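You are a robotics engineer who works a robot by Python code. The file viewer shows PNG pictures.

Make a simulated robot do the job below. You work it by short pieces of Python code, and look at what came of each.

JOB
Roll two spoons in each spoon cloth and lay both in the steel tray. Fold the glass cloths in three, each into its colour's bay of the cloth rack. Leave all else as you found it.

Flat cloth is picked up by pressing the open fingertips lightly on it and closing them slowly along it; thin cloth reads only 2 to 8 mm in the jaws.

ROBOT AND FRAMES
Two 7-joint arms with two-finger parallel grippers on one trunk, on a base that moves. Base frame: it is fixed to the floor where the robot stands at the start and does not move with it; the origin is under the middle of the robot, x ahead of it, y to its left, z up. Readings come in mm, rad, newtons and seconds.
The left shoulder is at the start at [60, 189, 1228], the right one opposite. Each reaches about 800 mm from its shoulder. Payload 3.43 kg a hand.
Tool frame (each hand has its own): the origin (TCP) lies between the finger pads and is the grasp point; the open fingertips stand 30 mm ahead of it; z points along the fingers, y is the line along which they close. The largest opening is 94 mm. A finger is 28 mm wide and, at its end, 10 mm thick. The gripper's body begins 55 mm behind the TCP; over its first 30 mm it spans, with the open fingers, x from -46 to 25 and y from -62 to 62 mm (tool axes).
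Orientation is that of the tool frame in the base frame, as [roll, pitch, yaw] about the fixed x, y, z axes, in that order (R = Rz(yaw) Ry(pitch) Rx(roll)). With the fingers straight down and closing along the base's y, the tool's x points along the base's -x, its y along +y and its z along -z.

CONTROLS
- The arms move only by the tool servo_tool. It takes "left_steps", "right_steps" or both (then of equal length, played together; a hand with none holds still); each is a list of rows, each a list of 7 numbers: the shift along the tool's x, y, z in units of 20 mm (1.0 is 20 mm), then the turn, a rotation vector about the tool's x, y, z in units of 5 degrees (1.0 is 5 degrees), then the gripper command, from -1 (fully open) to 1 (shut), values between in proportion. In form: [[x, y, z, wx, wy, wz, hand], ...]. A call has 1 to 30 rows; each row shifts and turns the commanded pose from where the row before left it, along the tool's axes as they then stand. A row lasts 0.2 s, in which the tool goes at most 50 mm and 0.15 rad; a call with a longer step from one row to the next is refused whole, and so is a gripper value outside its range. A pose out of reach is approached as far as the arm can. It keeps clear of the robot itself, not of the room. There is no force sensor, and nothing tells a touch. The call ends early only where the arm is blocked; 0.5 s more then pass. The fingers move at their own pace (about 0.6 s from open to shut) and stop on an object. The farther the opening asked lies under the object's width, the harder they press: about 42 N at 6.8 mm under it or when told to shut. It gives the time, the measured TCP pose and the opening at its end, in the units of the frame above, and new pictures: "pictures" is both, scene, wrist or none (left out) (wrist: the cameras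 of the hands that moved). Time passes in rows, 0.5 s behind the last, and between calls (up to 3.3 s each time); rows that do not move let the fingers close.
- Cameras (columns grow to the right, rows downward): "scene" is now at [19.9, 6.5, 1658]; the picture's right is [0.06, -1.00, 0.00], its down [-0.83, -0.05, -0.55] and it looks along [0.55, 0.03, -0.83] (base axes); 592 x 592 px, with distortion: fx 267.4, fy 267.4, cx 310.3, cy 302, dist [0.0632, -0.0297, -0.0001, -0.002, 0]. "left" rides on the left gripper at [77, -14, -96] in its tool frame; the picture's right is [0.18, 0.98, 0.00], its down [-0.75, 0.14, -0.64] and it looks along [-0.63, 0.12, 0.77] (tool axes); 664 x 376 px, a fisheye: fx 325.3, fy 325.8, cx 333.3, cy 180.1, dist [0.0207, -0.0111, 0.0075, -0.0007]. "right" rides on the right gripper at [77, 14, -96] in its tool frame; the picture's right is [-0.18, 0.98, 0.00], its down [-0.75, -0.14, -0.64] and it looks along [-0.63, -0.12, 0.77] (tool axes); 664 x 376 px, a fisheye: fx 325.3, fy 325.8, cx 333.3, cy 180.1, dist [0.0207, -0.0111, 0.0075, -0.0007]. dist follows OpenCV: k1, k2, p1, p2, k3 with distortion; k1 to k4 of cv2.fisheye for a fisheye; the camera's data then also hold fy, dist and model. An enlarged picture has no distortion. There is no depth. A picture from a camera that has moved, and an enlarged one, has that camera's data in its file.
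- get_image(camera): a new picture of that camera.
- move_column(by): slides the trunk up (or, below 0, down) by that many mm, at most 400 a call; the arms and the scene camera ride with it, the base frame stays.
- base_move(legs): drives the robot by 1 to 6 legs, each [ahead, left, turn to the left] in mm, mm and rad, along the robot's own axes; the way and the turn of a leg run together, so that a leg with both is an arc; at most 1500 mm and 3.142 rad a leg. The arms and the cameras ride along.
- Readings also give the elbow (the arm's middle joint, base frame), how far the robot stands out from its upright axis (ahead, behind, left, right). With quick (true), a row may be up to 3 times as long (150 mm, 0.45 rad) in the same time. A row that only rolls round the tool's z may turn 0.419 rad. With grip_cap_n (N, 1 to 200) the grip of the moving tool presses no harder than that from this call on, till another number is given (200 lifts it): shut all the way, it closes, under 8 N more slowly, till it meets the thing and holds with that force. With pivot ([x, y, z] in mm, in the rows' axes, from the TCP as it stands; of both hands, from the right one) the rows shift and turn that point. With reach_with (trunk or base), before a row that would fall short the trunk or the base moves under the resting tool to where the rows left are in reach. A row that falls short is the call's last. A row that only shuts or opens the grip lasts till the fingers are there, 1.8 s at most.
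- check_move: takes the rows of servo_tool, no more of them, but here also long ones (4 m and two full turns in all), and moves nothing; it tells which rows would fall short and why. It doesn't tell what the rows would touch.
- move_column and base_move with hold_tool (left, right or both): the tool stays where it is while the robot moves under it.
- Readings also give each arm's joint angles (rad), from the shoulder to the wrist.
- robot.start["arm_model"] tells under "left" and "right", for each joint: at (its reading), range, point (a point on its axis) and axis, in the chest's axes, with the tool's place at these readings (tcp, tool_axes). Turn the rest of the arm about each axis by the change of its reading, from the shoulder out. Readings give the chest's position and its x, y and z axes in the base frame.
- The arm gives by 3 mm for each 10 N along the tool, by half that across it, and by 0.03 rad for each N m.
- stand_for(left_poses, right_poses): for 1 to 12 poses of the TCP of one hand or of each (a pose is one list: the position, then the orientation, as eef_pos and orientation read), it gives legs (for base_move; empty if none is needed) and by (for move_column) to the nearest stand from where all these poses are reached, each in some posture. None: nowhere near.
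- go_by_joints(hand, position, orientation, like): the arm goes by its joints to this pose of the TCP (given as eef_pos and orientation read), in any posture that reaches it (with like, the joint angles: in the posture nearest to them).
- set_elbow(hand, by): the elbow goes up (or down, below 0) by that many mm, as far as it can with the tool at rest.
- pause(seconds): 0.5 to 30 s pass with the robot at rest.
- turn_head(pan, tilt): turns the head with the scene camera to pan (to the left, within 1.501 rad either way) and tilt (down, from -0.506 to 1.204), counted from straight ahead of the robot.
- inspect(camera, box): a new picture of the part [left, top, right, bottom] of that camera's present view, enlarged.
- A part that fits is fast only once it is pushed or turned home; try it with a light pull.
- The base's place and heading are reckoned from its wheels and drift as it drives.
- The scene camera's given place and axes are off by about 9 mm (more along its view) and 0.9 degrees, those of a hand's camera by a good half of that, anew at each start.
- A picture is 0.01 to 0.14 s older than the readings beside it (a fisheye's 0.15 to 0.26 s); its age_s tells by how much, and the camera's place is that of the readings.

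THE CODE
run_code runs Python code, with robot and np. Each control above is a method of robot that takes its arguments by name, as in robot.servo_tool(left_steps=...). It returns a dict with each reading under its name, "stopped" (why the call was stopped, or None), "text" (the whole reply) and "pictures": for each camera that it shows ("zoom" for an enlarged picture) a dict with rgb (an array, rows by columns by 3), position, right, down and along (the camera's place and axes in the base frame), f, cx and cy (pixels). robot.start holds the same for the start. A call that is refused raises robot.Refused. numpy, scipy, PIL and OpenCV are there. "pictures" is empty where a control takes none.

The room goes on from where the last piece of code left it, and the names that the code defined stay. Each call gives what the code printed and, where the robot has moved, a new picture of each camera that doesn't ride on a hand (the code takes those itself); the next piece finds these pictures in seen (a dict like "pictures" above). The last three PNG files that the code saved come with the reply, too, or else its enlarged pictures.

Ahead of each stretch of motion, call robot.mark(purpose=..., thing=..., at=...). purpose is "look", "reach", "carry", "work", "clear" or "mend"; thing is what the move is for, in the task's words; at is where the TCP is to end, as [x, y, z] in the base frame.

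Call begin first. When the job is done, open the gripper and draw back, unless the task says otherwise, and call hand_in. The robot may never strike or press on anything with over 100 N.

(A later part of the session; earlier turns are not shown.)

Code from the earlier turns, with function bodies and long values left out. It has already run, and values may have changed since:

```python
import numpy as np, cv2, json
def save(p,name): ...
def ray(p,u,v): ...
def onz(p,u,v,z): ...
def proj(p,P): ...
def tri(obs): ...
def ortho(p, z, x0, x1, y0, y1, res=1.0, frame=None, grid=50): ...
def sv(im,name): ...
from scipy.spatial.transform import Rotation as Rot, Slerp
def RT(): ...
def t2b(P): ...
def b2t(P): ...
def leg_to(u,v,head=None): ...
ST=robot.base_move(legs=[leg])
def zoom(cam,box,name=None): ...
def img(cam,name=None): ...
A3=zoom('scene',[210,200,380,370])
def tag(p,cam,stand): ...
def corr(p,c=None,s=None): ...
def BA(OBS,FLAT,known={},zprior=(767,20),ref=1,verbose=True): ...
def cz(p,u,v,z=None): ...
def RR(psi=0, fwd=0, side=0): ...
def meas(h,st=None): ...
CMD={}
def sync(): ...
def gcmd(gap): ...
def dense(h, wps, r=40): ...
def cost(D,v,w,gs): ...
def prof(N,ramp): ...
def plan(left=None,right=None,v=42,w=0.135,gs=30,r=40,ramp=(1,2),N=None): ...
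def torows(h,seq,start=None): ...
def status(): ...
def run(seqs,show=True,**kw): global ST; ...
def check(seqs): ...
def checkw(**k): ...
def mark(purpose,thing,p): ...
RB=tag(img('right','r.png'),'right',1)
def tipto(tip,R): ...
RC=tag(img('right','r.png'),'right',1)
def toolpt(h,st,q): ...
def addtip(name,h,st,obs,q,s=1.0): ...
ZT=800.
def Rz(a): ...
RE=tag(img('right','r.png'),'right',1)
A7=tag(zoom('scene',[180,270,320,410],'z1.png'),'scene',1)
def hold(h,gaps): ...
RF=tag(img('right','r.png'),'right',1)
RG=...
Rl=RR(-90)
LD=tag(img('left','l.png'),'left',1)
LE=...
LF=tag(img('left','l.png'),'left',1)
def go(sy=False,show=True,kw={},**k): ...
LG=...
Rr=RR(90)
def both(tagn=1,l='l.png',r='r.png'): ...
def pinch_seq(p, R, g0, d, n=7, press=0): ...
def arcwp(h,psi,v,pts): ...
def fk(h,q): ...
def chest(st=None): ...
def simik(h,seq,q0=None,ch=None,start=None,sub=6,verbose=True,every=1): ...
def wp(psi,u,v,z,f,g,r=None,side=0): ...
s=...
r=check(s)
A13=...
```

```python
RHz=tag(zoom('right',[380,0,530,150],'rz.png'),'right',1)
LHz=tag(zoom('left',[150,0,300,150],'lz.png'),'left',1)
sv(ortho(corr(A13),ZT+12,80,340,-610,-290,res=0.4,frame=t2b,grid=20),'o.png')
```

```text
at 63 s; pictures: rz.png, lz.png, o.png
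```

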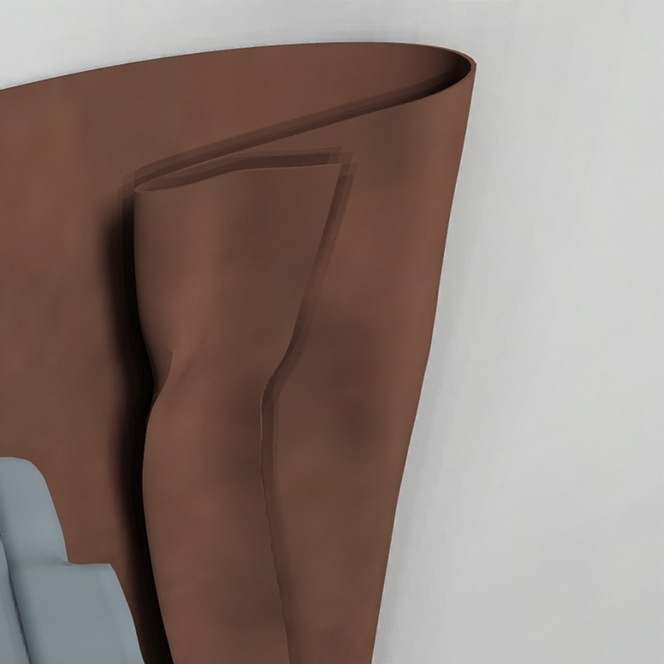

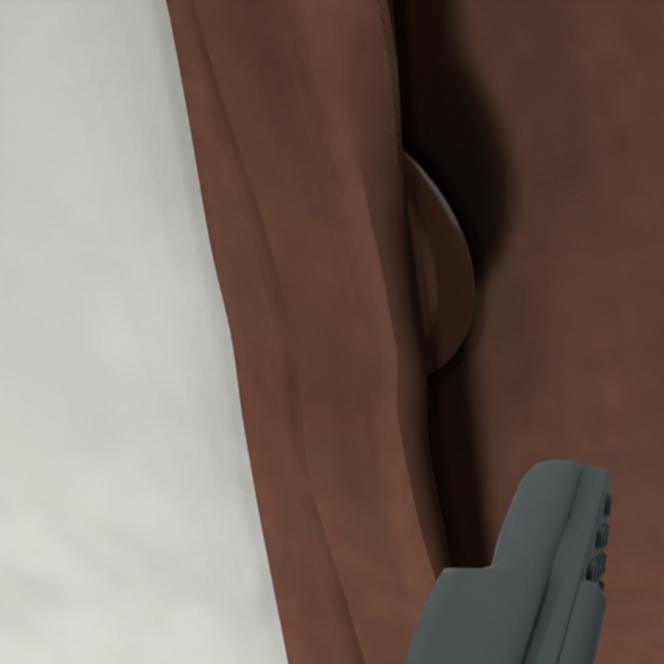

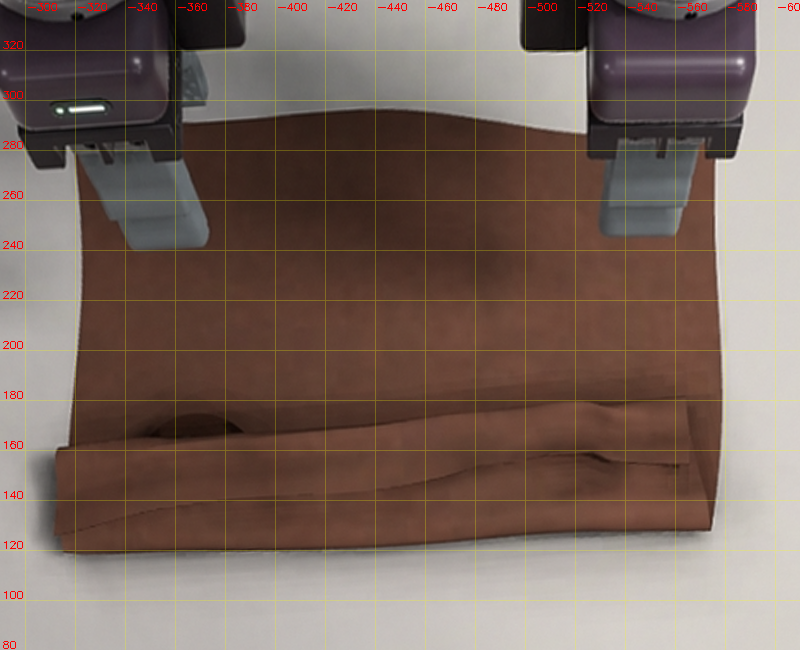

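```python
def ori(R): return [float(x) for x in Rot.from_matrix(RT()@R).as_euler('xyz')]
def gbj(h,p,R,like):
    global ST
    ST=robot.go_by_joints(hand=h,position=[float(x) for x in t2b(p)],orientation=ori(R),like=[float(x) for x in like])
    CMD[h]=(np.array(p,float),R); status()
qq=simik('left',[([281,-365,895],Rl)],q0=[-0.18,0.7,0.75,1.25,0,0.45,-1.39],start=(np.array([281,-365,895.]),Rl))[-1]
mark('mend','brown spoon cloth',[281,-365,895])
gbj('left',[281,-365,895],Rl,qq)
mark('reach','brown spoon cloth',[281,-365,829])
go(left=[([281,-365,850],Rl,25)],right=[([272,-527,880],Rr,30),([276,-527,850],Rr,25)],v=25)
LH,RH=both()
o1=ortho(corr(LH),ZT+1,110,340,-500,-290,res=0.4,frame=t2b,grid=20); o2=ortho(corr(RH),ZT+1,110,340,-600,-400,res=0.4,frame=t2b,grid=20)
sv(np.hstack([o1,o2]),'o.png')
```

```text
l 0 [281.0, -365.0, 895.0] [-0.19, 0.78, 0.7, 1.17, 0.0, 0.49, -1.39] 
left at [ 281.  -365.7  896.8] err [ 0.  -0.7  1.8] rot err [-0.1 -0.1  0. ] gap 40.2 q [-0.19, 1.21, -0.22, 1.78, -0.0, 0.37, -1.39]
right at [ 235.2 -536.1  914. ] err [ 0.2 -1.1 -1. ] rot err [ 0.2 -0.2 -0.2] gap 40.0 q [-0.32, 0.47, 1.08, 1.06, 0.0, 0.53, -1.24]
t 66.6 stopped None base [-205.5 -474.5] chest z 1225.4 out [534.0, 249.0, 266.0, 272.0]
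left at [ 281.8 -363.8  849.2] err [ 0.8  1.2 -0.8] rot err [-0.1 -0.   0. ] gap 25.7 q [-0.19, 1.32, -0.2, 1.69, -0.0, 0.32, -1.39]
right at [ 277.7 -528.4  849. ] err [ 1.7 -1.4 -1. ] rot err [ 0.1 -0.5 -0.1] gap 25.0 q [-0.31, 0.83, 0.94, 0.81, -0.01, 0.55, -1.25]
t 68.3 stopped None base [-205.5 -474.5] chest z 1225.4 out [535.0, 249.0, 266.0, 271.0]
at 68 s; pictures: scene, l.png, r.png, o.png
```

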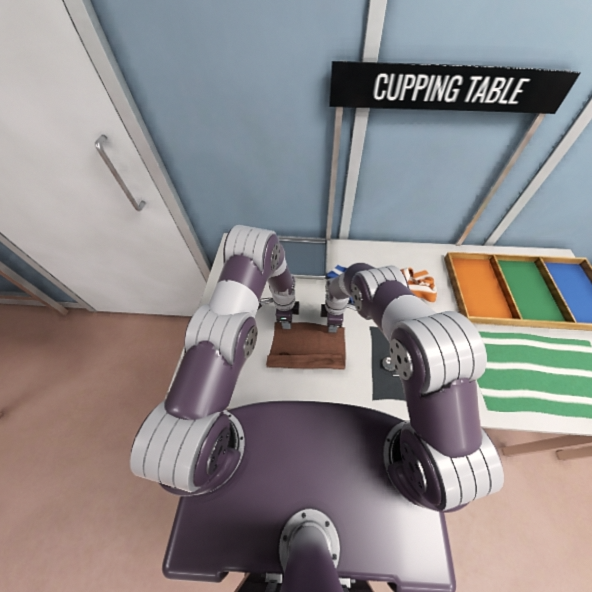

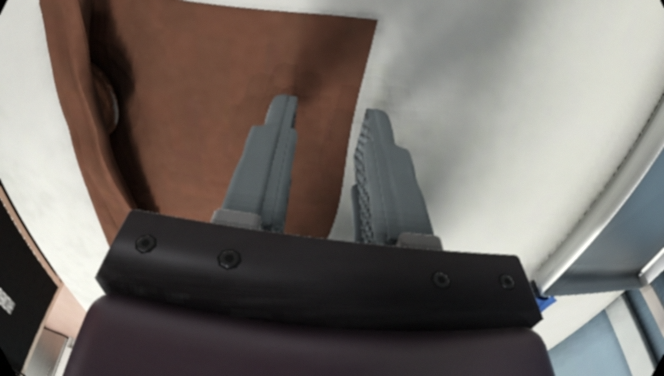

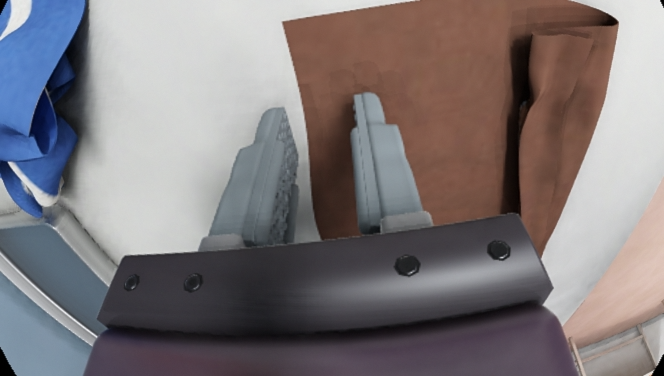

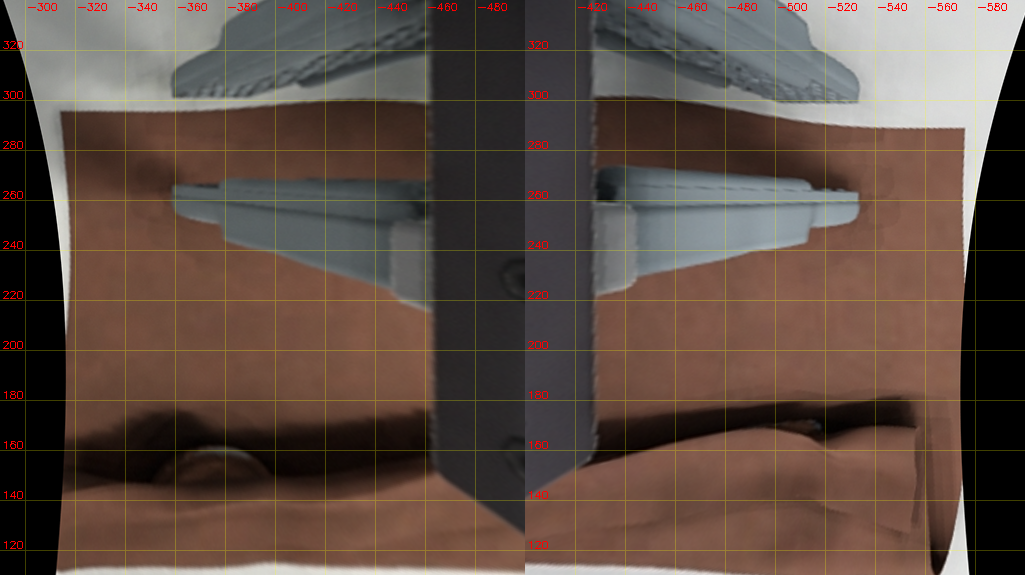

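```python
pl=np.array([277.5,-365,829.6]);pr=np.array([270.5,-526,829.8])
s=plan(left=[(pl+[0,0,8],Rl,25),(pl,Rl,25)],right=[(pr+[0,0,8],Rr,25),(pr,Rr,25)],v=9,r=5,ramp=(0,1))
s['left']+=[(pl,Rl,25)]+pinch_seq(pl,Rl,25,[-1,0,0],n=5); s['right']+=[(pr,Rr,25)]+pinch_seq(pr,Rr,25,[-1,0,0],n=5)
run(s)
zoom('left',[250,0,420,170],'lz.png'); zoom('right',[240,0,410,170],'rz.png');
```

```text
left at [ 268.8 -363.6  830. ] err [1.8 1.4 0.4] rot err [-0.1 -0.1 -0.1] gap 1.6 q [-0.19, 1.35, -0.17, 1.7, 0.0, 0.26, -1.39]
right at [ 262.6 -526.4  830.2] err [ 2.6 -0.4  0.4] rot err [ 0.2 -0.5 -0.1] gap 1.7 q [-0.32, 0.85, 0.97, 0.82, 0.0, 0.49, -1.24]
t 70.9 stopped None base [-205.5 -474.5] chest z 1226.0 out [521.0, 249.0, 266.0, 272.0]
at 71 s; pictures: scene, lz.png, rz.png
```

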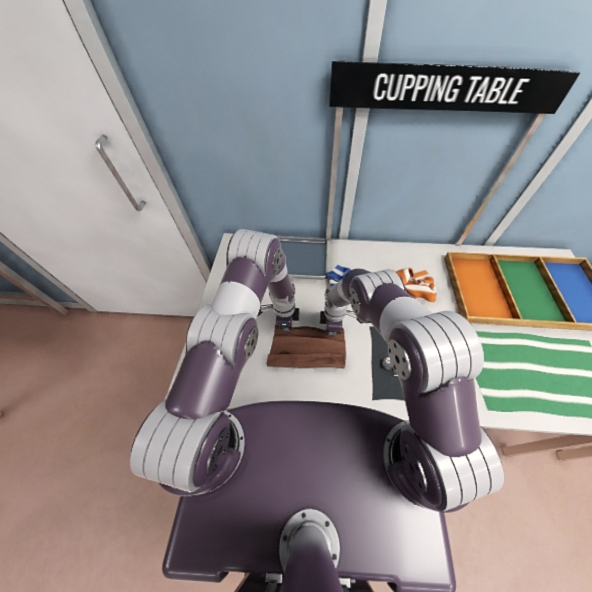

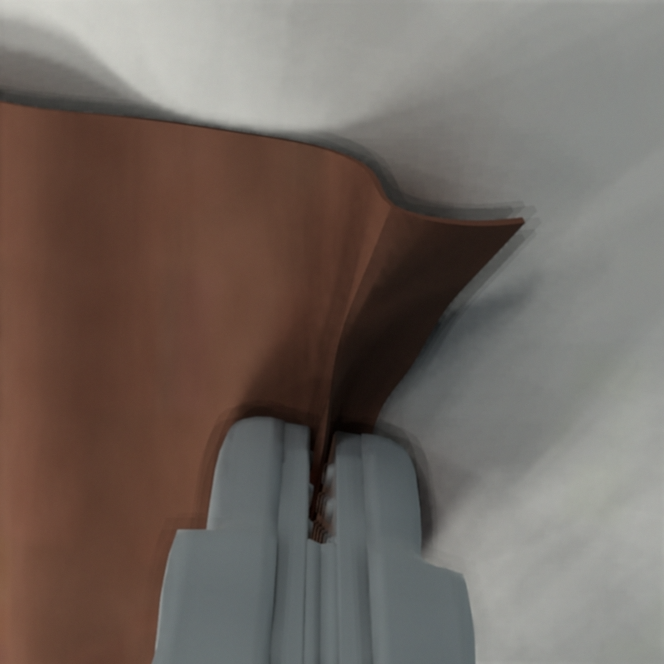

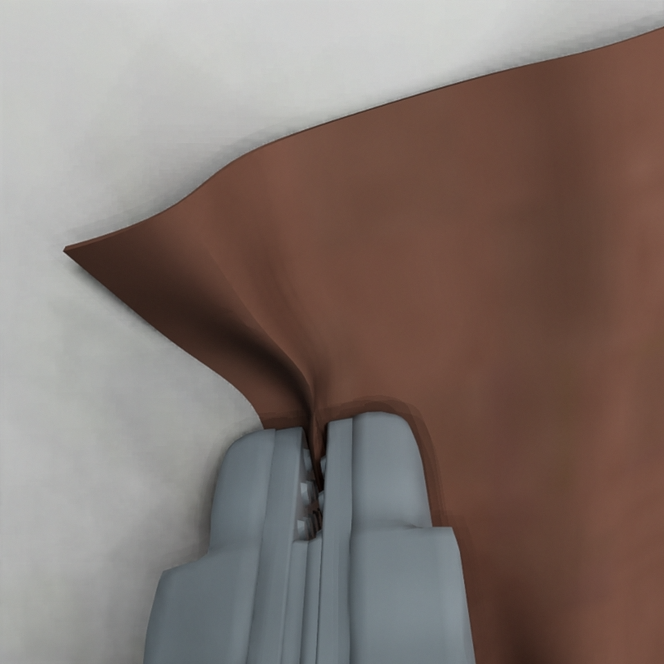

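```python
def vw(R,v,pts,g=0): return [([u,v,z+30],R,g) for u,z in pts]
mark('work','brown spoon cloth',[88,-365,838])
s=plan(left=vw(Rl,-365,[(255,832),(215,872),(165,884),(120,864),(95,832),(87,809)]),right=vw(Rr,-526,[(250,830),(215,864),(170,874),(125,853),(108,829),(103,809)]),v=22,r=25)
simik('left',s['left'],every=4);simik('right',s['right'],every=4); r=check(s)
if 'every row' in r['text']:
    run(s)
    LH,RH=both()
    A14=tag(zoom('scene',[255,325,365,405],'z1.png'),'scene',1)
```

```text
l 0 [263.0, -365.0, 840.0] [-0.19, 1.32, -0.17, 1.73, 0.0, 0.26, -1.39] 
l 4 [205.0, -365.0, 903.0] [-0.22, 1.06, -0.12, 2.07, 0.01, 0.14, -1.36] 
l 8 [123.0, -365.0, 893.0] [-0.29, 0.87, 0.23, 2.17, -0.01, -0.13, -1.28] 
l 12 [87.0, -365.0, 839.0] [-0.33, 1.02, 0.32, 2.12, -0.0, -0.33, -1.24] 
r 0 [257.0, -526.0, 839.0] [-0.33, 0.82, 0.98, 0.84, -0.0, 0.5, -1.23] 
r 4 [207.0, -526.0, 894.0] [-0.37, 0.47, 1.13, 1.11, -0.0, 0.44, -1.19] 
r 8 [133.0, -526.0, 886.0] [-0.46, 0.29, 1.28, 1.3, -0.0, 0.27, -1.1] 
r 12 [103.0, -526.0, 839.0] [-0.51, 0.41, 1.36, 1.25, -0.01, 0.13, -1.05] 
13 rows: every row is in reach
left at [  87.1 -364.4  839.5] err [0.1 0.6 0.5] rot err [-0.1  0.1 -0. ] gap 1.6 q [-0.34, 1.14, 0.1, 2.26, -0.0, -0.36, -1.24]
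right at [ 105.2 -525.9  838.1] err [ 2.2  0.1 -0.9] rot err [ 0.3 -0.3 -0.1] gap 1.7 q [-0.5, 0.39, 1.38, 1.24, 0.01, 0.13, -1.07]
t 75.1 stopped None base [-205.5 -474.5] chest z 1226.0 out [421.0, 249.0, 272.0, 278.0]
at 75 s; pictures: scene, l.png, r.png, z1.png
```

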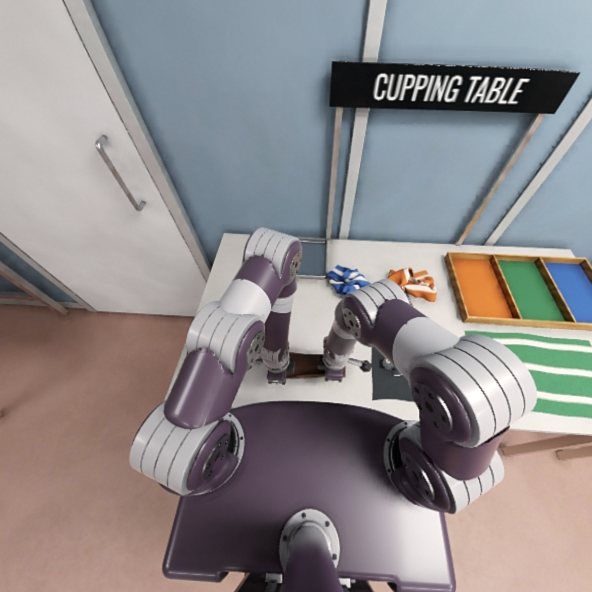

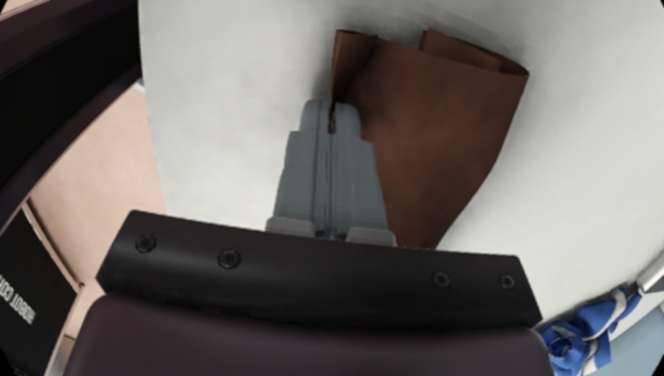

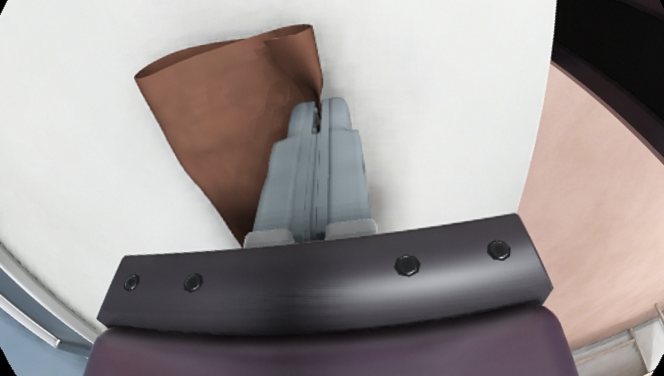

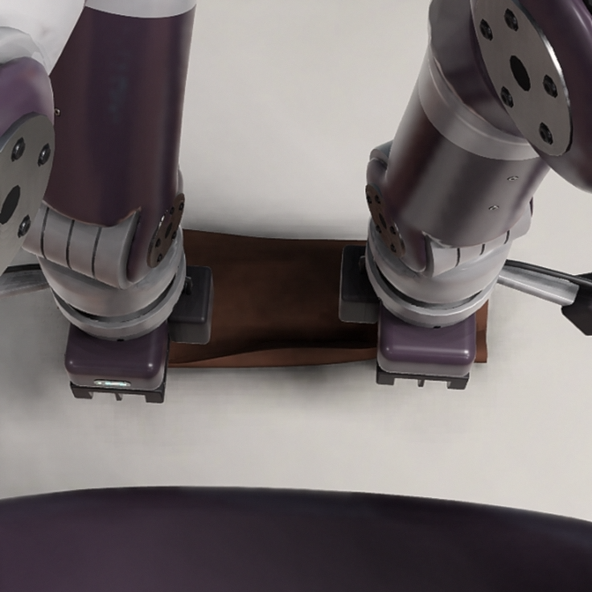

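```python
o1=ortho(corr(LH),ZT+8,40,220,-450,-290,res=0.3,frame=t2b,grid=20); o2=ortho(corr(RH),ZT+8,40,220,-600,-440,res=0.3,frame=t2b,grid=20)
sv(np.hstack([o1,o2]),'o.png')
sv(ortho(corr(A14),ZT+10,40,220,-600,-290,res=0.4,frame=t2b,grid=20),'o2.png')
zoom('right',[120,0,340,160],'rz.png');
```

```text
at 75 s; pictures: o.png, o2.png, rz.png
```

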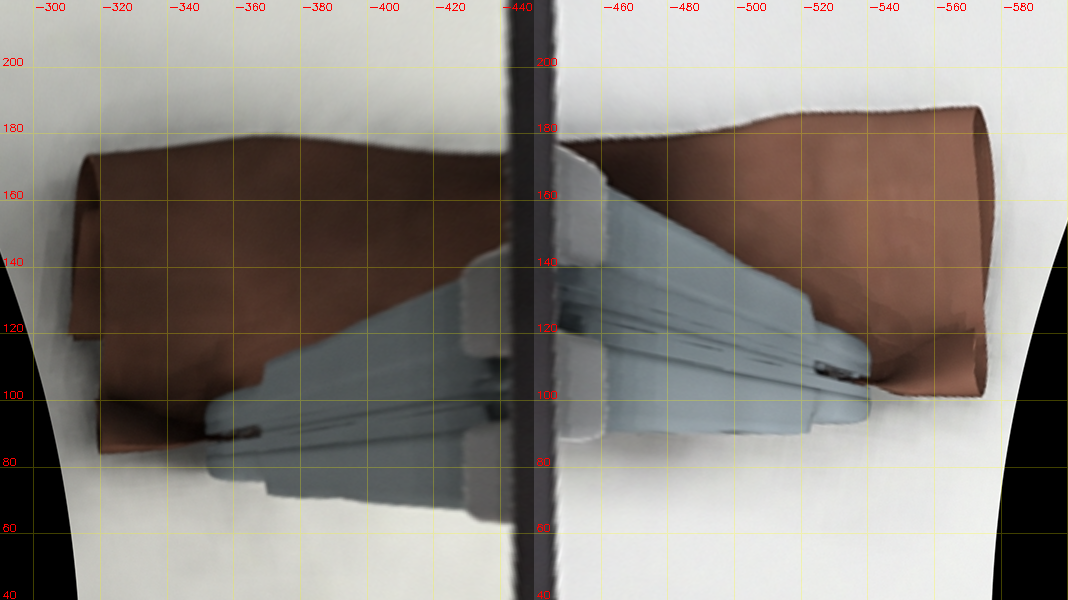

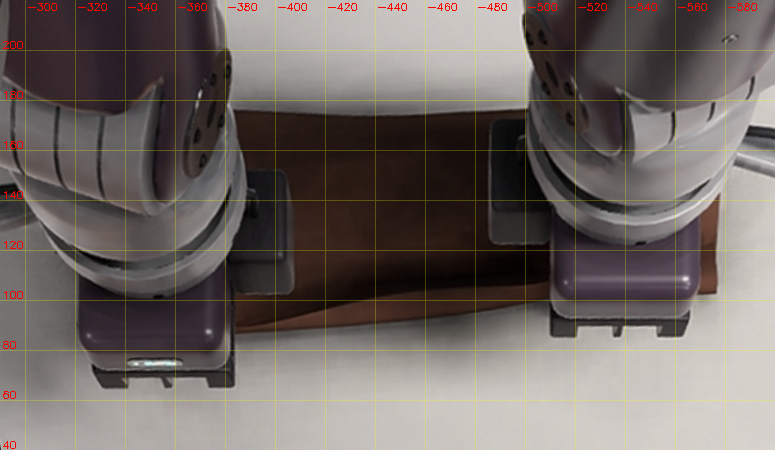

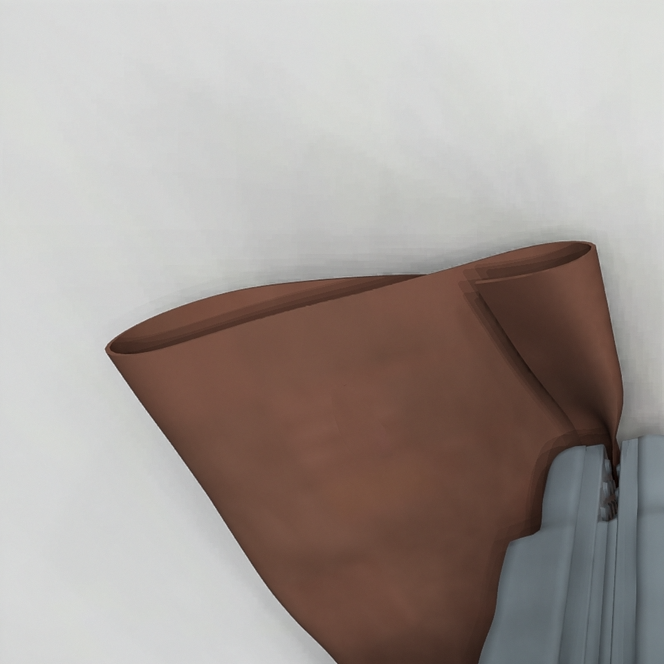

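```python
mark('work','brown spoon cloth',[35,-365,831])
s=plan(left=[([84,-365,833],Rl,0),([71,-365,830.2],Rl,26),([36,-365,830.2],Rl,26),([40,-365,865],Rl,40)],
       right=[([99,-526,834],Rr,0),([86,-526,831.4],Rr,26),([51,-526,831.4],Rr,26),([55,-526,866],Rr,40)],v=10,gs=10,r=5)
r=check(s)
if 'every row' in r['text']:
    run(s)
    LH,RH=both(l=None,r=None)
    A14=tag(zoom('scene',[255,325,365,405],'z1.png'),'scene',1)
    o1=ortho(corr(LH),ZT+4,20,220,-450,-290,res=0.3,frame=t2b,grid=20); o2=ortho(corr(RH),ZT+4,20,220,-600,-440,res=0.3,frame=t2b,grid=20)
    sv(np.hstack([o1,o2]),'o.png')
```

```text
12 rows: every row is in reach
left at [  40.2 -365.1  864.8] err [ 0.2 -0.1 -0.2] rot err [-0.1  0.  -0. ] gap 40.4 q [-0.41, 1.03, 0.23, 2.38, -0.0, -0.5, -1.17]
right at [  56.3 -526.2  864.8] err [ 1.3 -0.2 -1.2] rot err [ 0.2 -0.1 -0.1] gap 39.6 q [-0.6, 0.29, 1.31, 1.53, 0.01, 0.0, -0.97]
t 78.3 stopped None base [-205.5 -474.5] chest z 1227.2 out [410.0, 249.0, 275.0, 280.0]
at 78 s; pictures: scene, z1.png, o.png
```

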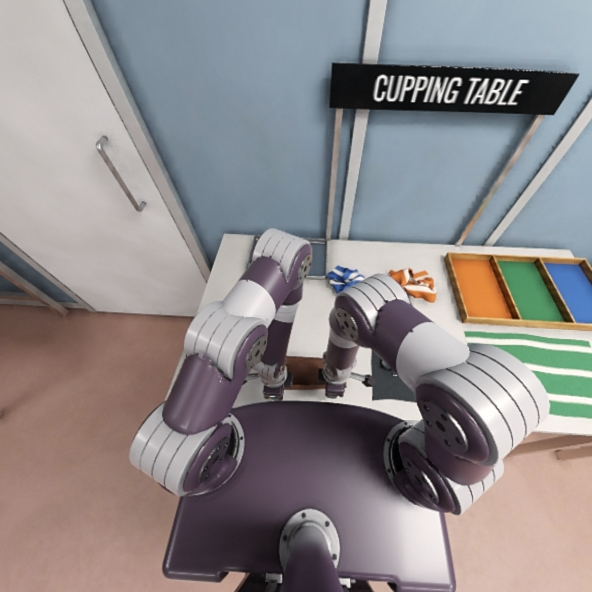

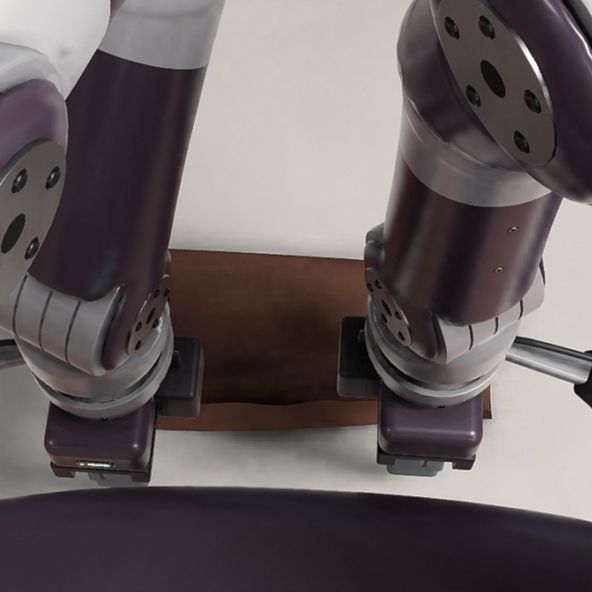

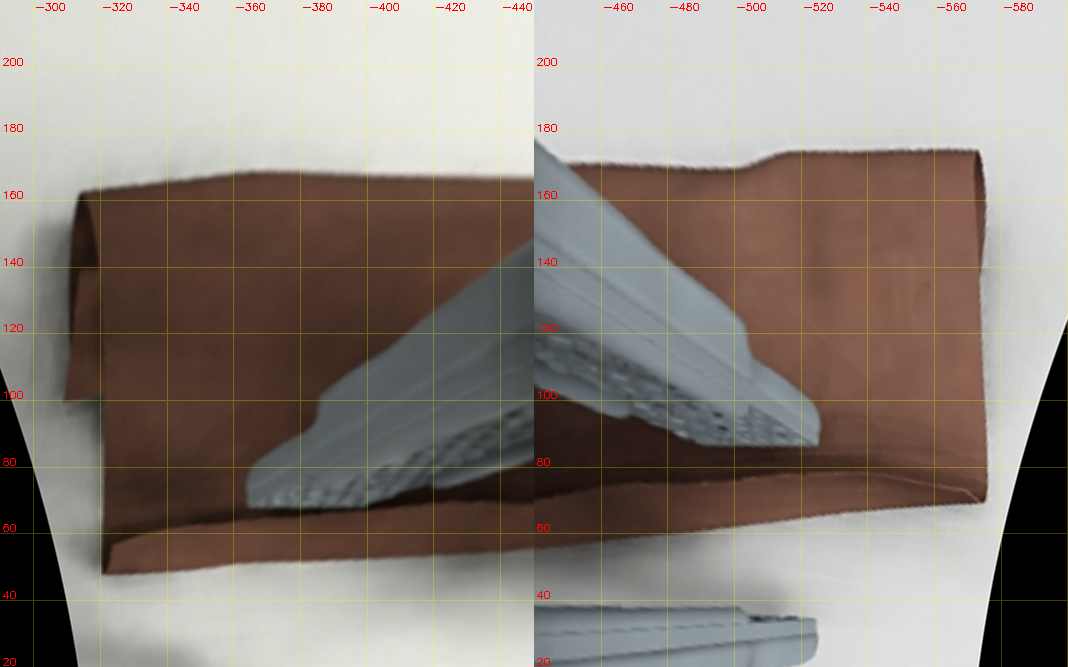

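```python
save(LH,'l.png');save(RH,'r.png')
def bearing(p,pts):
    q=corr(p); o=b2t(q['position']); out=[]
    for u,v in pts:
        d=RT().T@ray(q,u,v); out.append((np.round(np.degrees(np.arctan2(d[1],d[0])),1),round(d[2],2)))
    return o,out
print(bearing(LE,[(0,100),(58,52)])); print(bearing(LG,[(0,72),(95,20)])); print(bearing(RE,[(523,165),(565,285)])); print(bearing(RG,[(551,165),(600,300)]))
A15=tag(zoom('scene',[230,215,350,305],'z1.png'),'scene',1)
print('tray',[cz(A3,u,v,ZT+22) for u,v in [(120,250),(153,123),(406,135),(402,267)]], cz(A3,250,268,ZT))
```

```text
(array([ 139.5, -343.3,  953.2]), [(np.float64(-150.5), np.float64(-0.52)), (np.float64(-151.9), np.float64(-0.68))])
(array([ 117.8, -400.1,  961.1]), [(np.float64(-155.1), np.float64(-0.55)), (np.float64(-154.9), np.float64(-0.77))])
(array([ 136.6, -932.2,  944.2]), [(np.float64(128.7), np.float64(-0.53)), (np.float64(127.8), np.float64(-0.19))])
(array([ 154.1, -865.4,  954.3]), [(np.float64(135.1), np.float64(-0.54)), (np.float64(132.8), np.float64(-0.16))])
tray [array([ 510.2, -169.1,  822. ]), array([ 724.1, -169.8,  822. ]), array([ 726.8, -498.4,  822. ]), array([ 508.8, -500.2,  822. ])] [ 511.9 -320.4  800. ]
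at 78 s; pictures: l.png, r.png, z1.png
```

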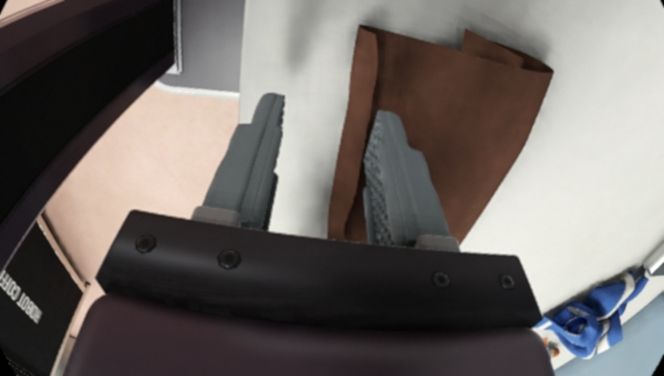

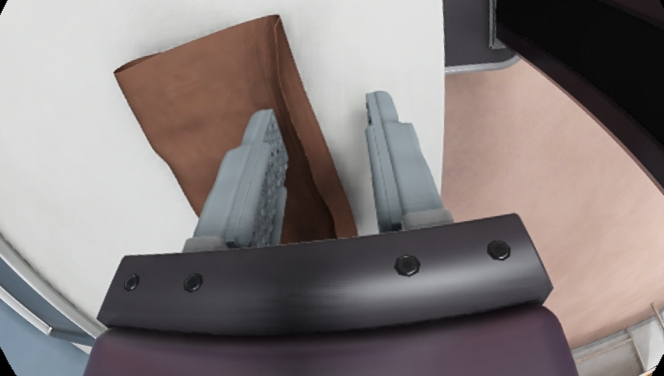

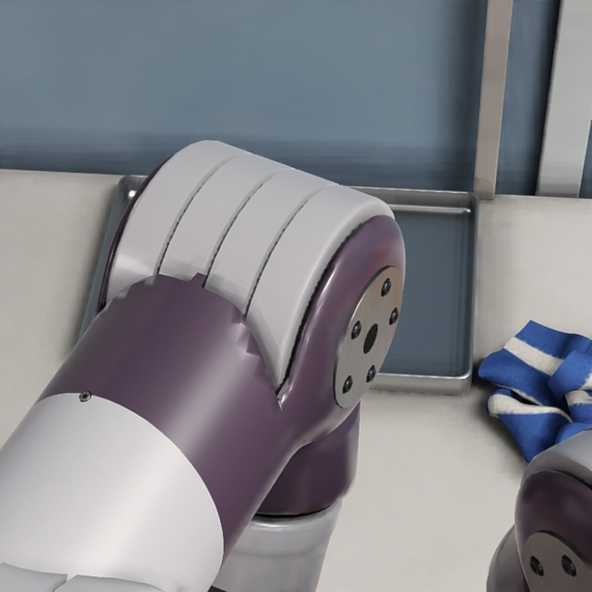

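```python
def isect(L):
    A=[];b=[]
    for o,br in L:
        n=np.array([-np.sin(np.radians(br)),np.cos(np.radians(br))]);A.append(n);b.append(n@o[:2])
    return np.linalg.lstsq(np.array(A),np.array(b),rcond=None)[0]
l1=bearing(LH,[(5,250),(80,150),(172,68)]);r1=bearing(RH,[(660,215),(600,135),(512,52)]);print(l1,r1)
l2=bearing(LG,[(0,72),(95,20)]); r2=bearing(RE,[(523,165),(565,285)])
print(isect([(l1[0],np.mean([x[0] for x in l1[1]])),(l2[0],-155)]), isect([(r1[0],np.mean([x[0] for x in r1[1]])),(r2[0],128.3)]))
# base top corners, by assumed heights
for z in (150,250,350): print(z,cz(LH,172,68,z),cz(RH,497,48,z),cz(LH,240,95,z),cz(RH,445,70,z))
```

```text
(array([  30.2, -287.6,  960.8]), [(np.float64(-139.8), np.float64(-0.29)), (np.float64(-139.9), np.float64(-0.6)), (np.float64(-138.1), np.float64(-0.84))]) (array([  37.7, -600.9,  964. ]), [(np.float64(142.7), np.float64(-0.36)), (np.float64(143.8), np.float64(-0.6)), (np.float64(144.9), np.float64(-0.83))])
[-358.2 -622.1] [-347.8 -318.8]
150 [-365.6 -643.1  150. ] [-358.3 -302.8  150. ] [-161.1 -704.8  150. ] [-204.1 -250.7  150. ]
250 [-316.8 -599.3  250. ] [-309.6 -339.4  250. ] [-137.5 -653.3  250. ] [-174.4 -293.7  250. ]
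350 [-268.  -555.4  350. ] [-261.  -376.1  350. ] [-113.9 -601.9  350. ] [-144.7 -336.7  350. ]
at 78 s; pictures: none, as the robot has not moved
```

```python
mark('reach','brown roll',[137,-367,835])
s=plan(left=[([125,-367,872],Rl,86),([136,-367,835.5],Rl,86)],right=[([128,-528,872],Rr,86),([138,-529,836.5],Rr,86)],v=25,r=20)
simik('left',s['left'],every=9);simik('right',s['right'],every=9)
run(s)
LH,RH=both()
o1=ortho(corr(LH),ZT+8,20,220,-450,-290,res=0.3,frame=t2b,grid=20); o2=ortho(corr(RH),ZT+8,20,220,-600,-440,res=0.3,frame=t2b,grid=20)
sv(np.hstack([o1,o2]),'o.png')
```

```text
l 0 [51.0, -365.0, 866.0] [-0.38, 1.03, 0.21, 2.36, -0.0, -0.45, -1.19] 
l 6 [136.0, -367.0, 836.0] [-0.28, 1.15, 0.09, 2.09, -0.0, -0.18, -1.29] 
r 0 [64.0, -526.0, 867.0] [-0.58, 0.31, 1.27, 1.53, -0.03, 0.03, -0.96] 
r 6 [138.0, -529.0, 836.0] [-0.44, 0.57, 1.15, 1.27, -0.01, 0.15, -1.12] 
left at [ 136.5 -368.1  835.1] err [ 0.5 -1.1 -0.4] rot err [-0.3 -0.3 -0.1] gap 86.6 q [-0.29, 1.15, 0.08, 2.1, -0.01, -0.18, -1.28]
right at [ 139.2 -528.7  835.7] err [ 1.2  0.3 -0.8] rot err [ 0.2 -0.1 -0. ] gap 86.7 q [-0.44, 0.51, 1.24, 1.21, 0.01, 0.18, -1.13]
t 80.3 stopped None base [-205.5 -474.5] chest z 1225.8 out [428.0, 249.0, 270.0, 276.0]
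at 80 s; pictures: scene, l.png, r.png, o.png
```

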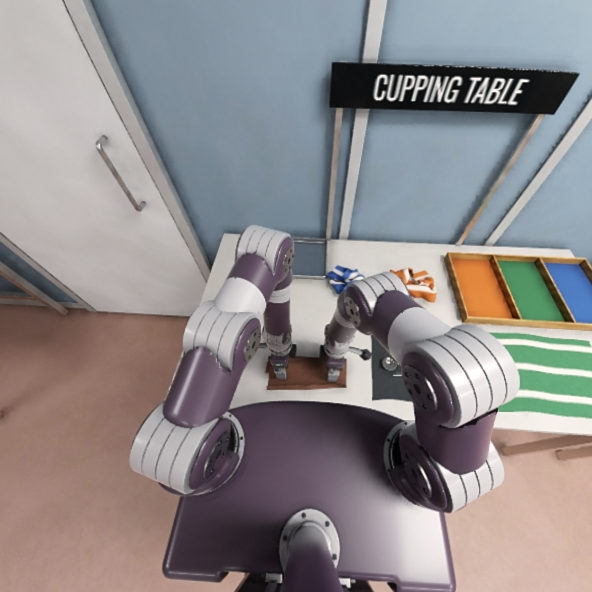

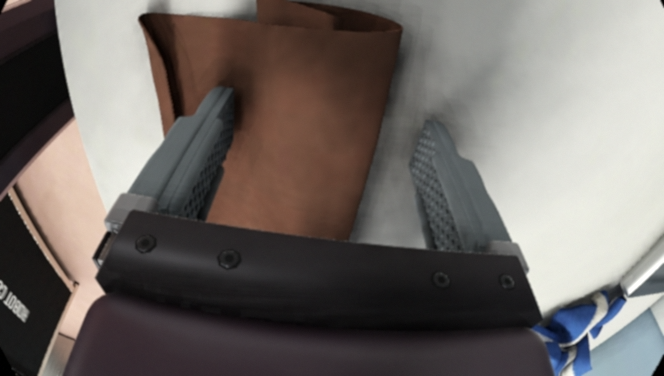

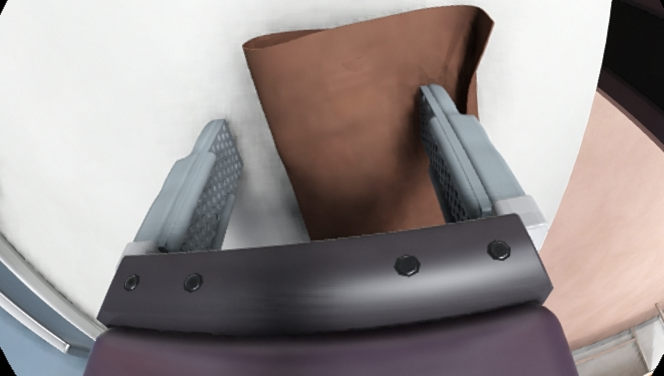

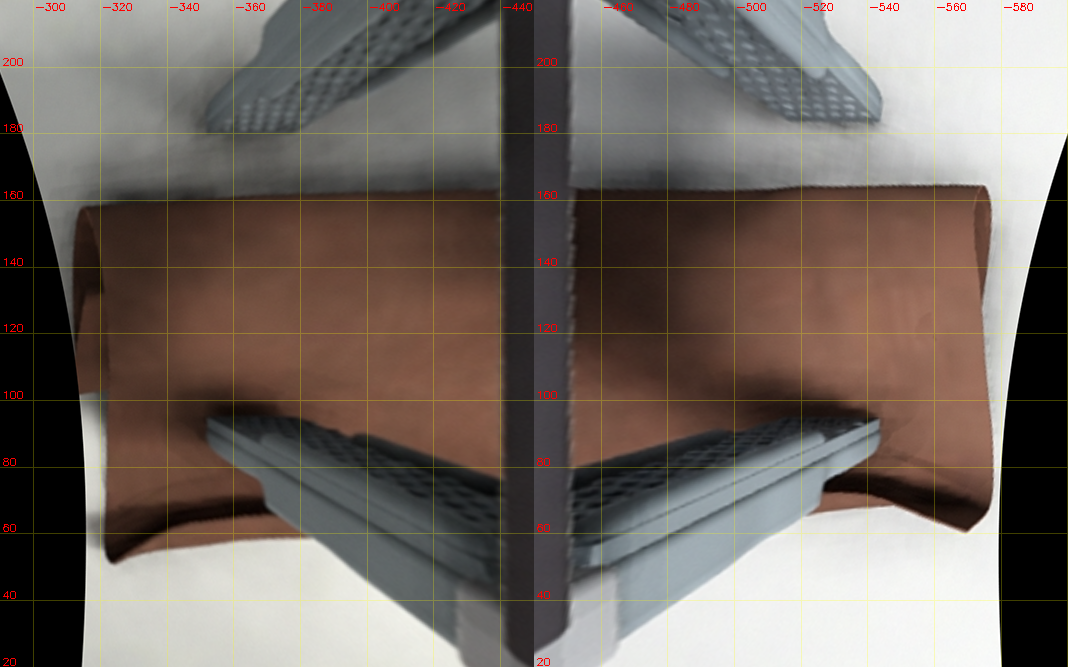

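```python
gl=np.array([135,-367,835.5]);gr=np.array([133,-529,836.3])
run({'left':[(gl,Rl,g) for g in (74,62,52,42,34,34)],'right':[(gr,Rr,g) for g in (74,62,52,42,34,34)]},grip_cap_n=10)
LH,RH=both()
```

```text
left at [ 134.1 -367.8  835.8] err [-0.9 -0.8  0.3] rot err [-0.2 -0.  -0. ] gap 46.8 q [-0.29, 1.14, 0.08, 2.1, -0.02, -0.18, -1.27]
right at [ 134.  -529.1  835.7] err [ 1.  -0.1 -0.6] rot err [ 0.2 -0.1  0.2] gap 44.7 q [-0.45, 0.5, 1.25, 1.22, 0.0, 0.16, -1.12]
t 84.1 stopped None base [-205.5 -474.5] chest z 1225.8 out [427.0, 249.0, 270.0, 276.0]
at 84 s; pictures: scene, l.png, r.png
```

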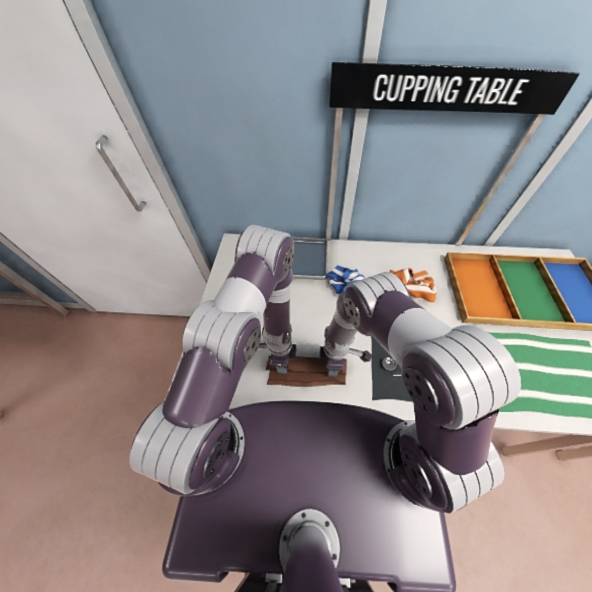

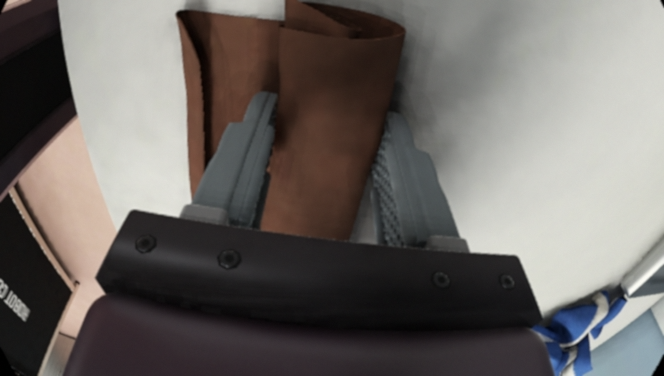

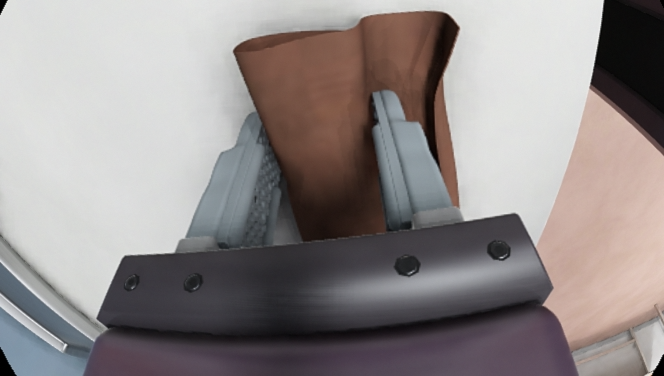

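```python
mark('carry','brown roll',[650,-254,836])
go(left=[(gl+[10,0,50],Rl,34),(gl+[70,0,95],Rl,34)],right=[(gr+[10,0,50],Rr,34),(gr+[70,0,95],Rr,34)],v=25,r=40)
LH,RH=both()
zoom('scene',[250,300,370,400],'z1.png');
```

```text
left at [ 204.9 -366.2  931.1] err [-0.1  0.8  0.6] rot err [ 0.1  0.  -0.1] gap 39.6 q [-0.24, 0.93, -0.05, 2.07, -0.01, 0.19, -1.33]
right at [ 205.1 -530.9  930. ] err [ 2.1 -1.9 -1.3] rot err [ 0.4 -0.1  0.1] gap 39.4 q [-0.36, 0.36, 1.07, 1.25, 0.01, 0.45, -1.22]
t 86.5 stopped None base [-205.5 -474.5] chest z 1225.8 out [459.0, 249.0, 268.0, 273.0]
at 86 s; pictures: scene, l.png, r.png, z1.png
```

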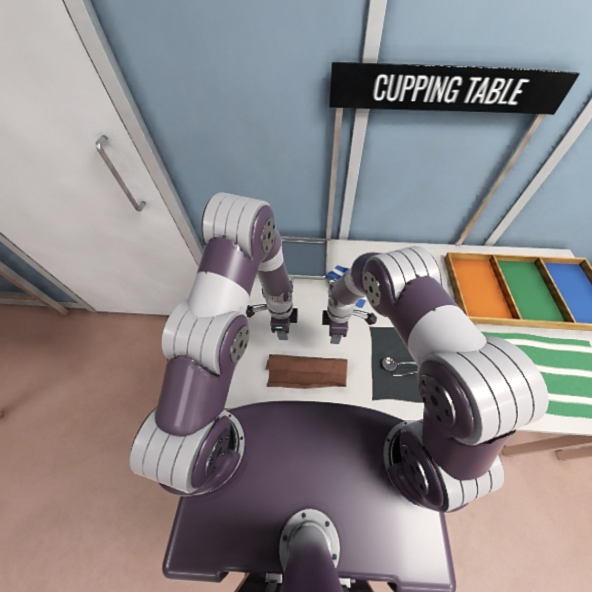

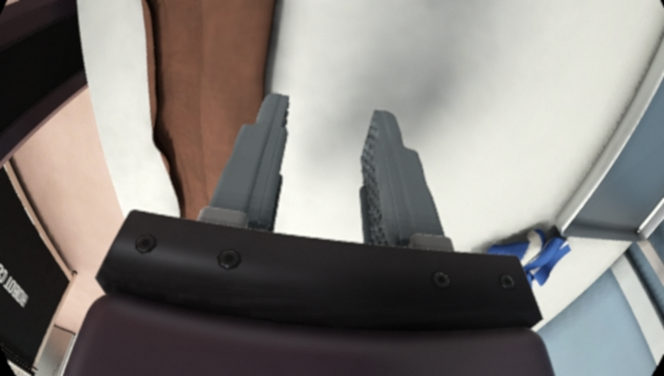

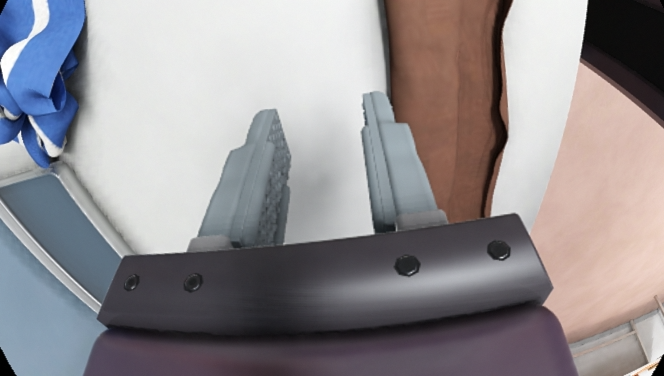

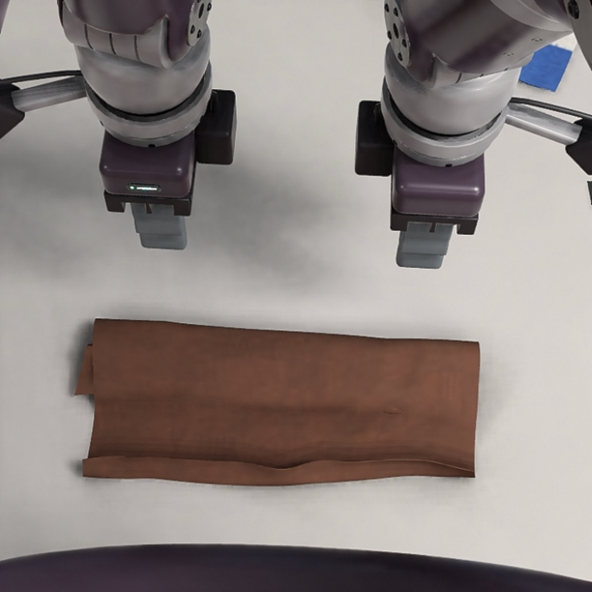

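```python
def enh(im,lo=1,hi=99,mask=None):
    g=cv2.cvtColor(im,cv2.COLOR_RGB2GRAY).astype(float); m=g[g<140] if mask is None else g[mask]
    a,b=np.percentile(m,[lo,hi]); return np.clip((im.astype(float)-a*0.8)/(b*1.35-a*0.8)*255,0,255).astype(np.uint8)
A16=tag(zoom('scene',[258,340,358,400]),'scene',1)
o0=ortho(corr(A16),ZT+8,30,200,-600,-290,res=0.3,frame=t2b,grid=20)
sv(enh(o0),'o.png')
LHz=tag(zoom('left',[130,0,330,230]),'left',1); RHz=tag(zoom('right',[350,0,550,230]),'right',1)
sv(np.hstack([enh(LHz['rgb']),enh(RHz['rgb'])]),'o2.png')
# rim height of a bare spoon from the stored close views
print(tri([(corr(RB),173,203),(corr(RC),141,170),(corr(RF),334,155)]), tri([(corr(LD),494,135),(corr(LF),319,168)]))
```

```text
(array([499.7, 244.3, 803.8]), [3.4, 2.6, 1.3]) (array([693.4, 255.1, 800.2]), [0.1, 0.1])
at 86 s; pictures: o.png, o2.png
```

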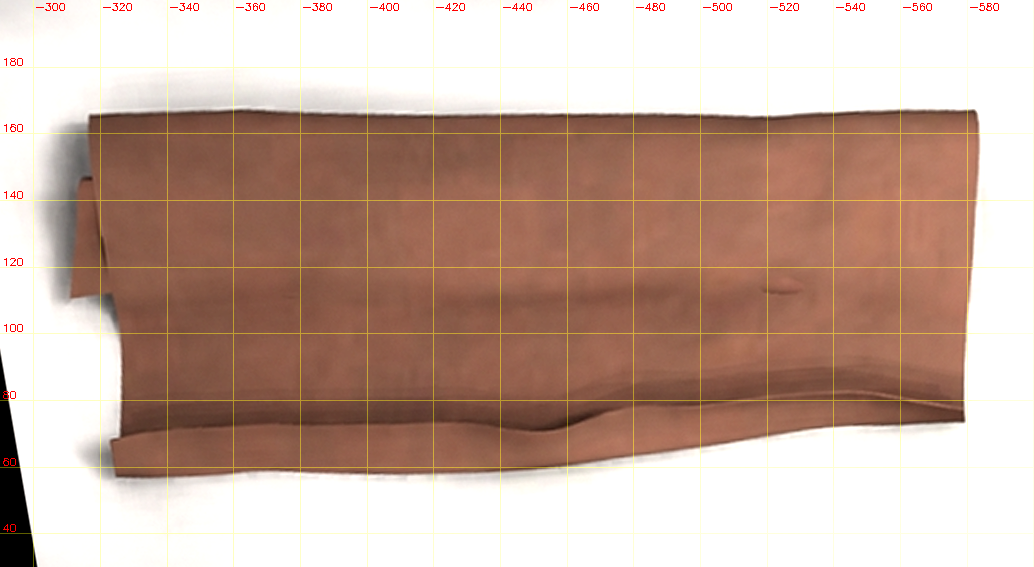

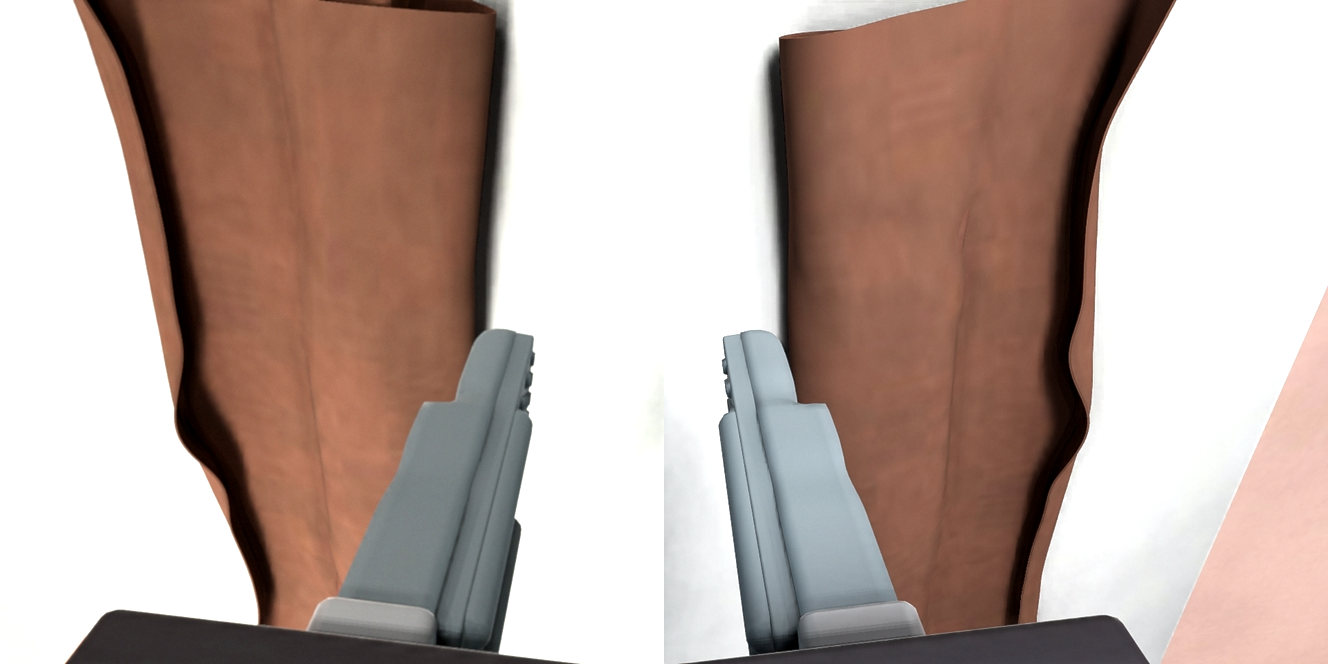

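```python
rows=[]
for z in (806,810,814):
    rows.append(np.hstack([ortho(corr(p),z,150,310,-200,-100,res=0.4,frame=t2b,grid=20) for p in (A7,RC,RB,RF)]))
sv(np.vstack(rows),'o.png')
```

```text
at 86 s; pictures: o.png
```

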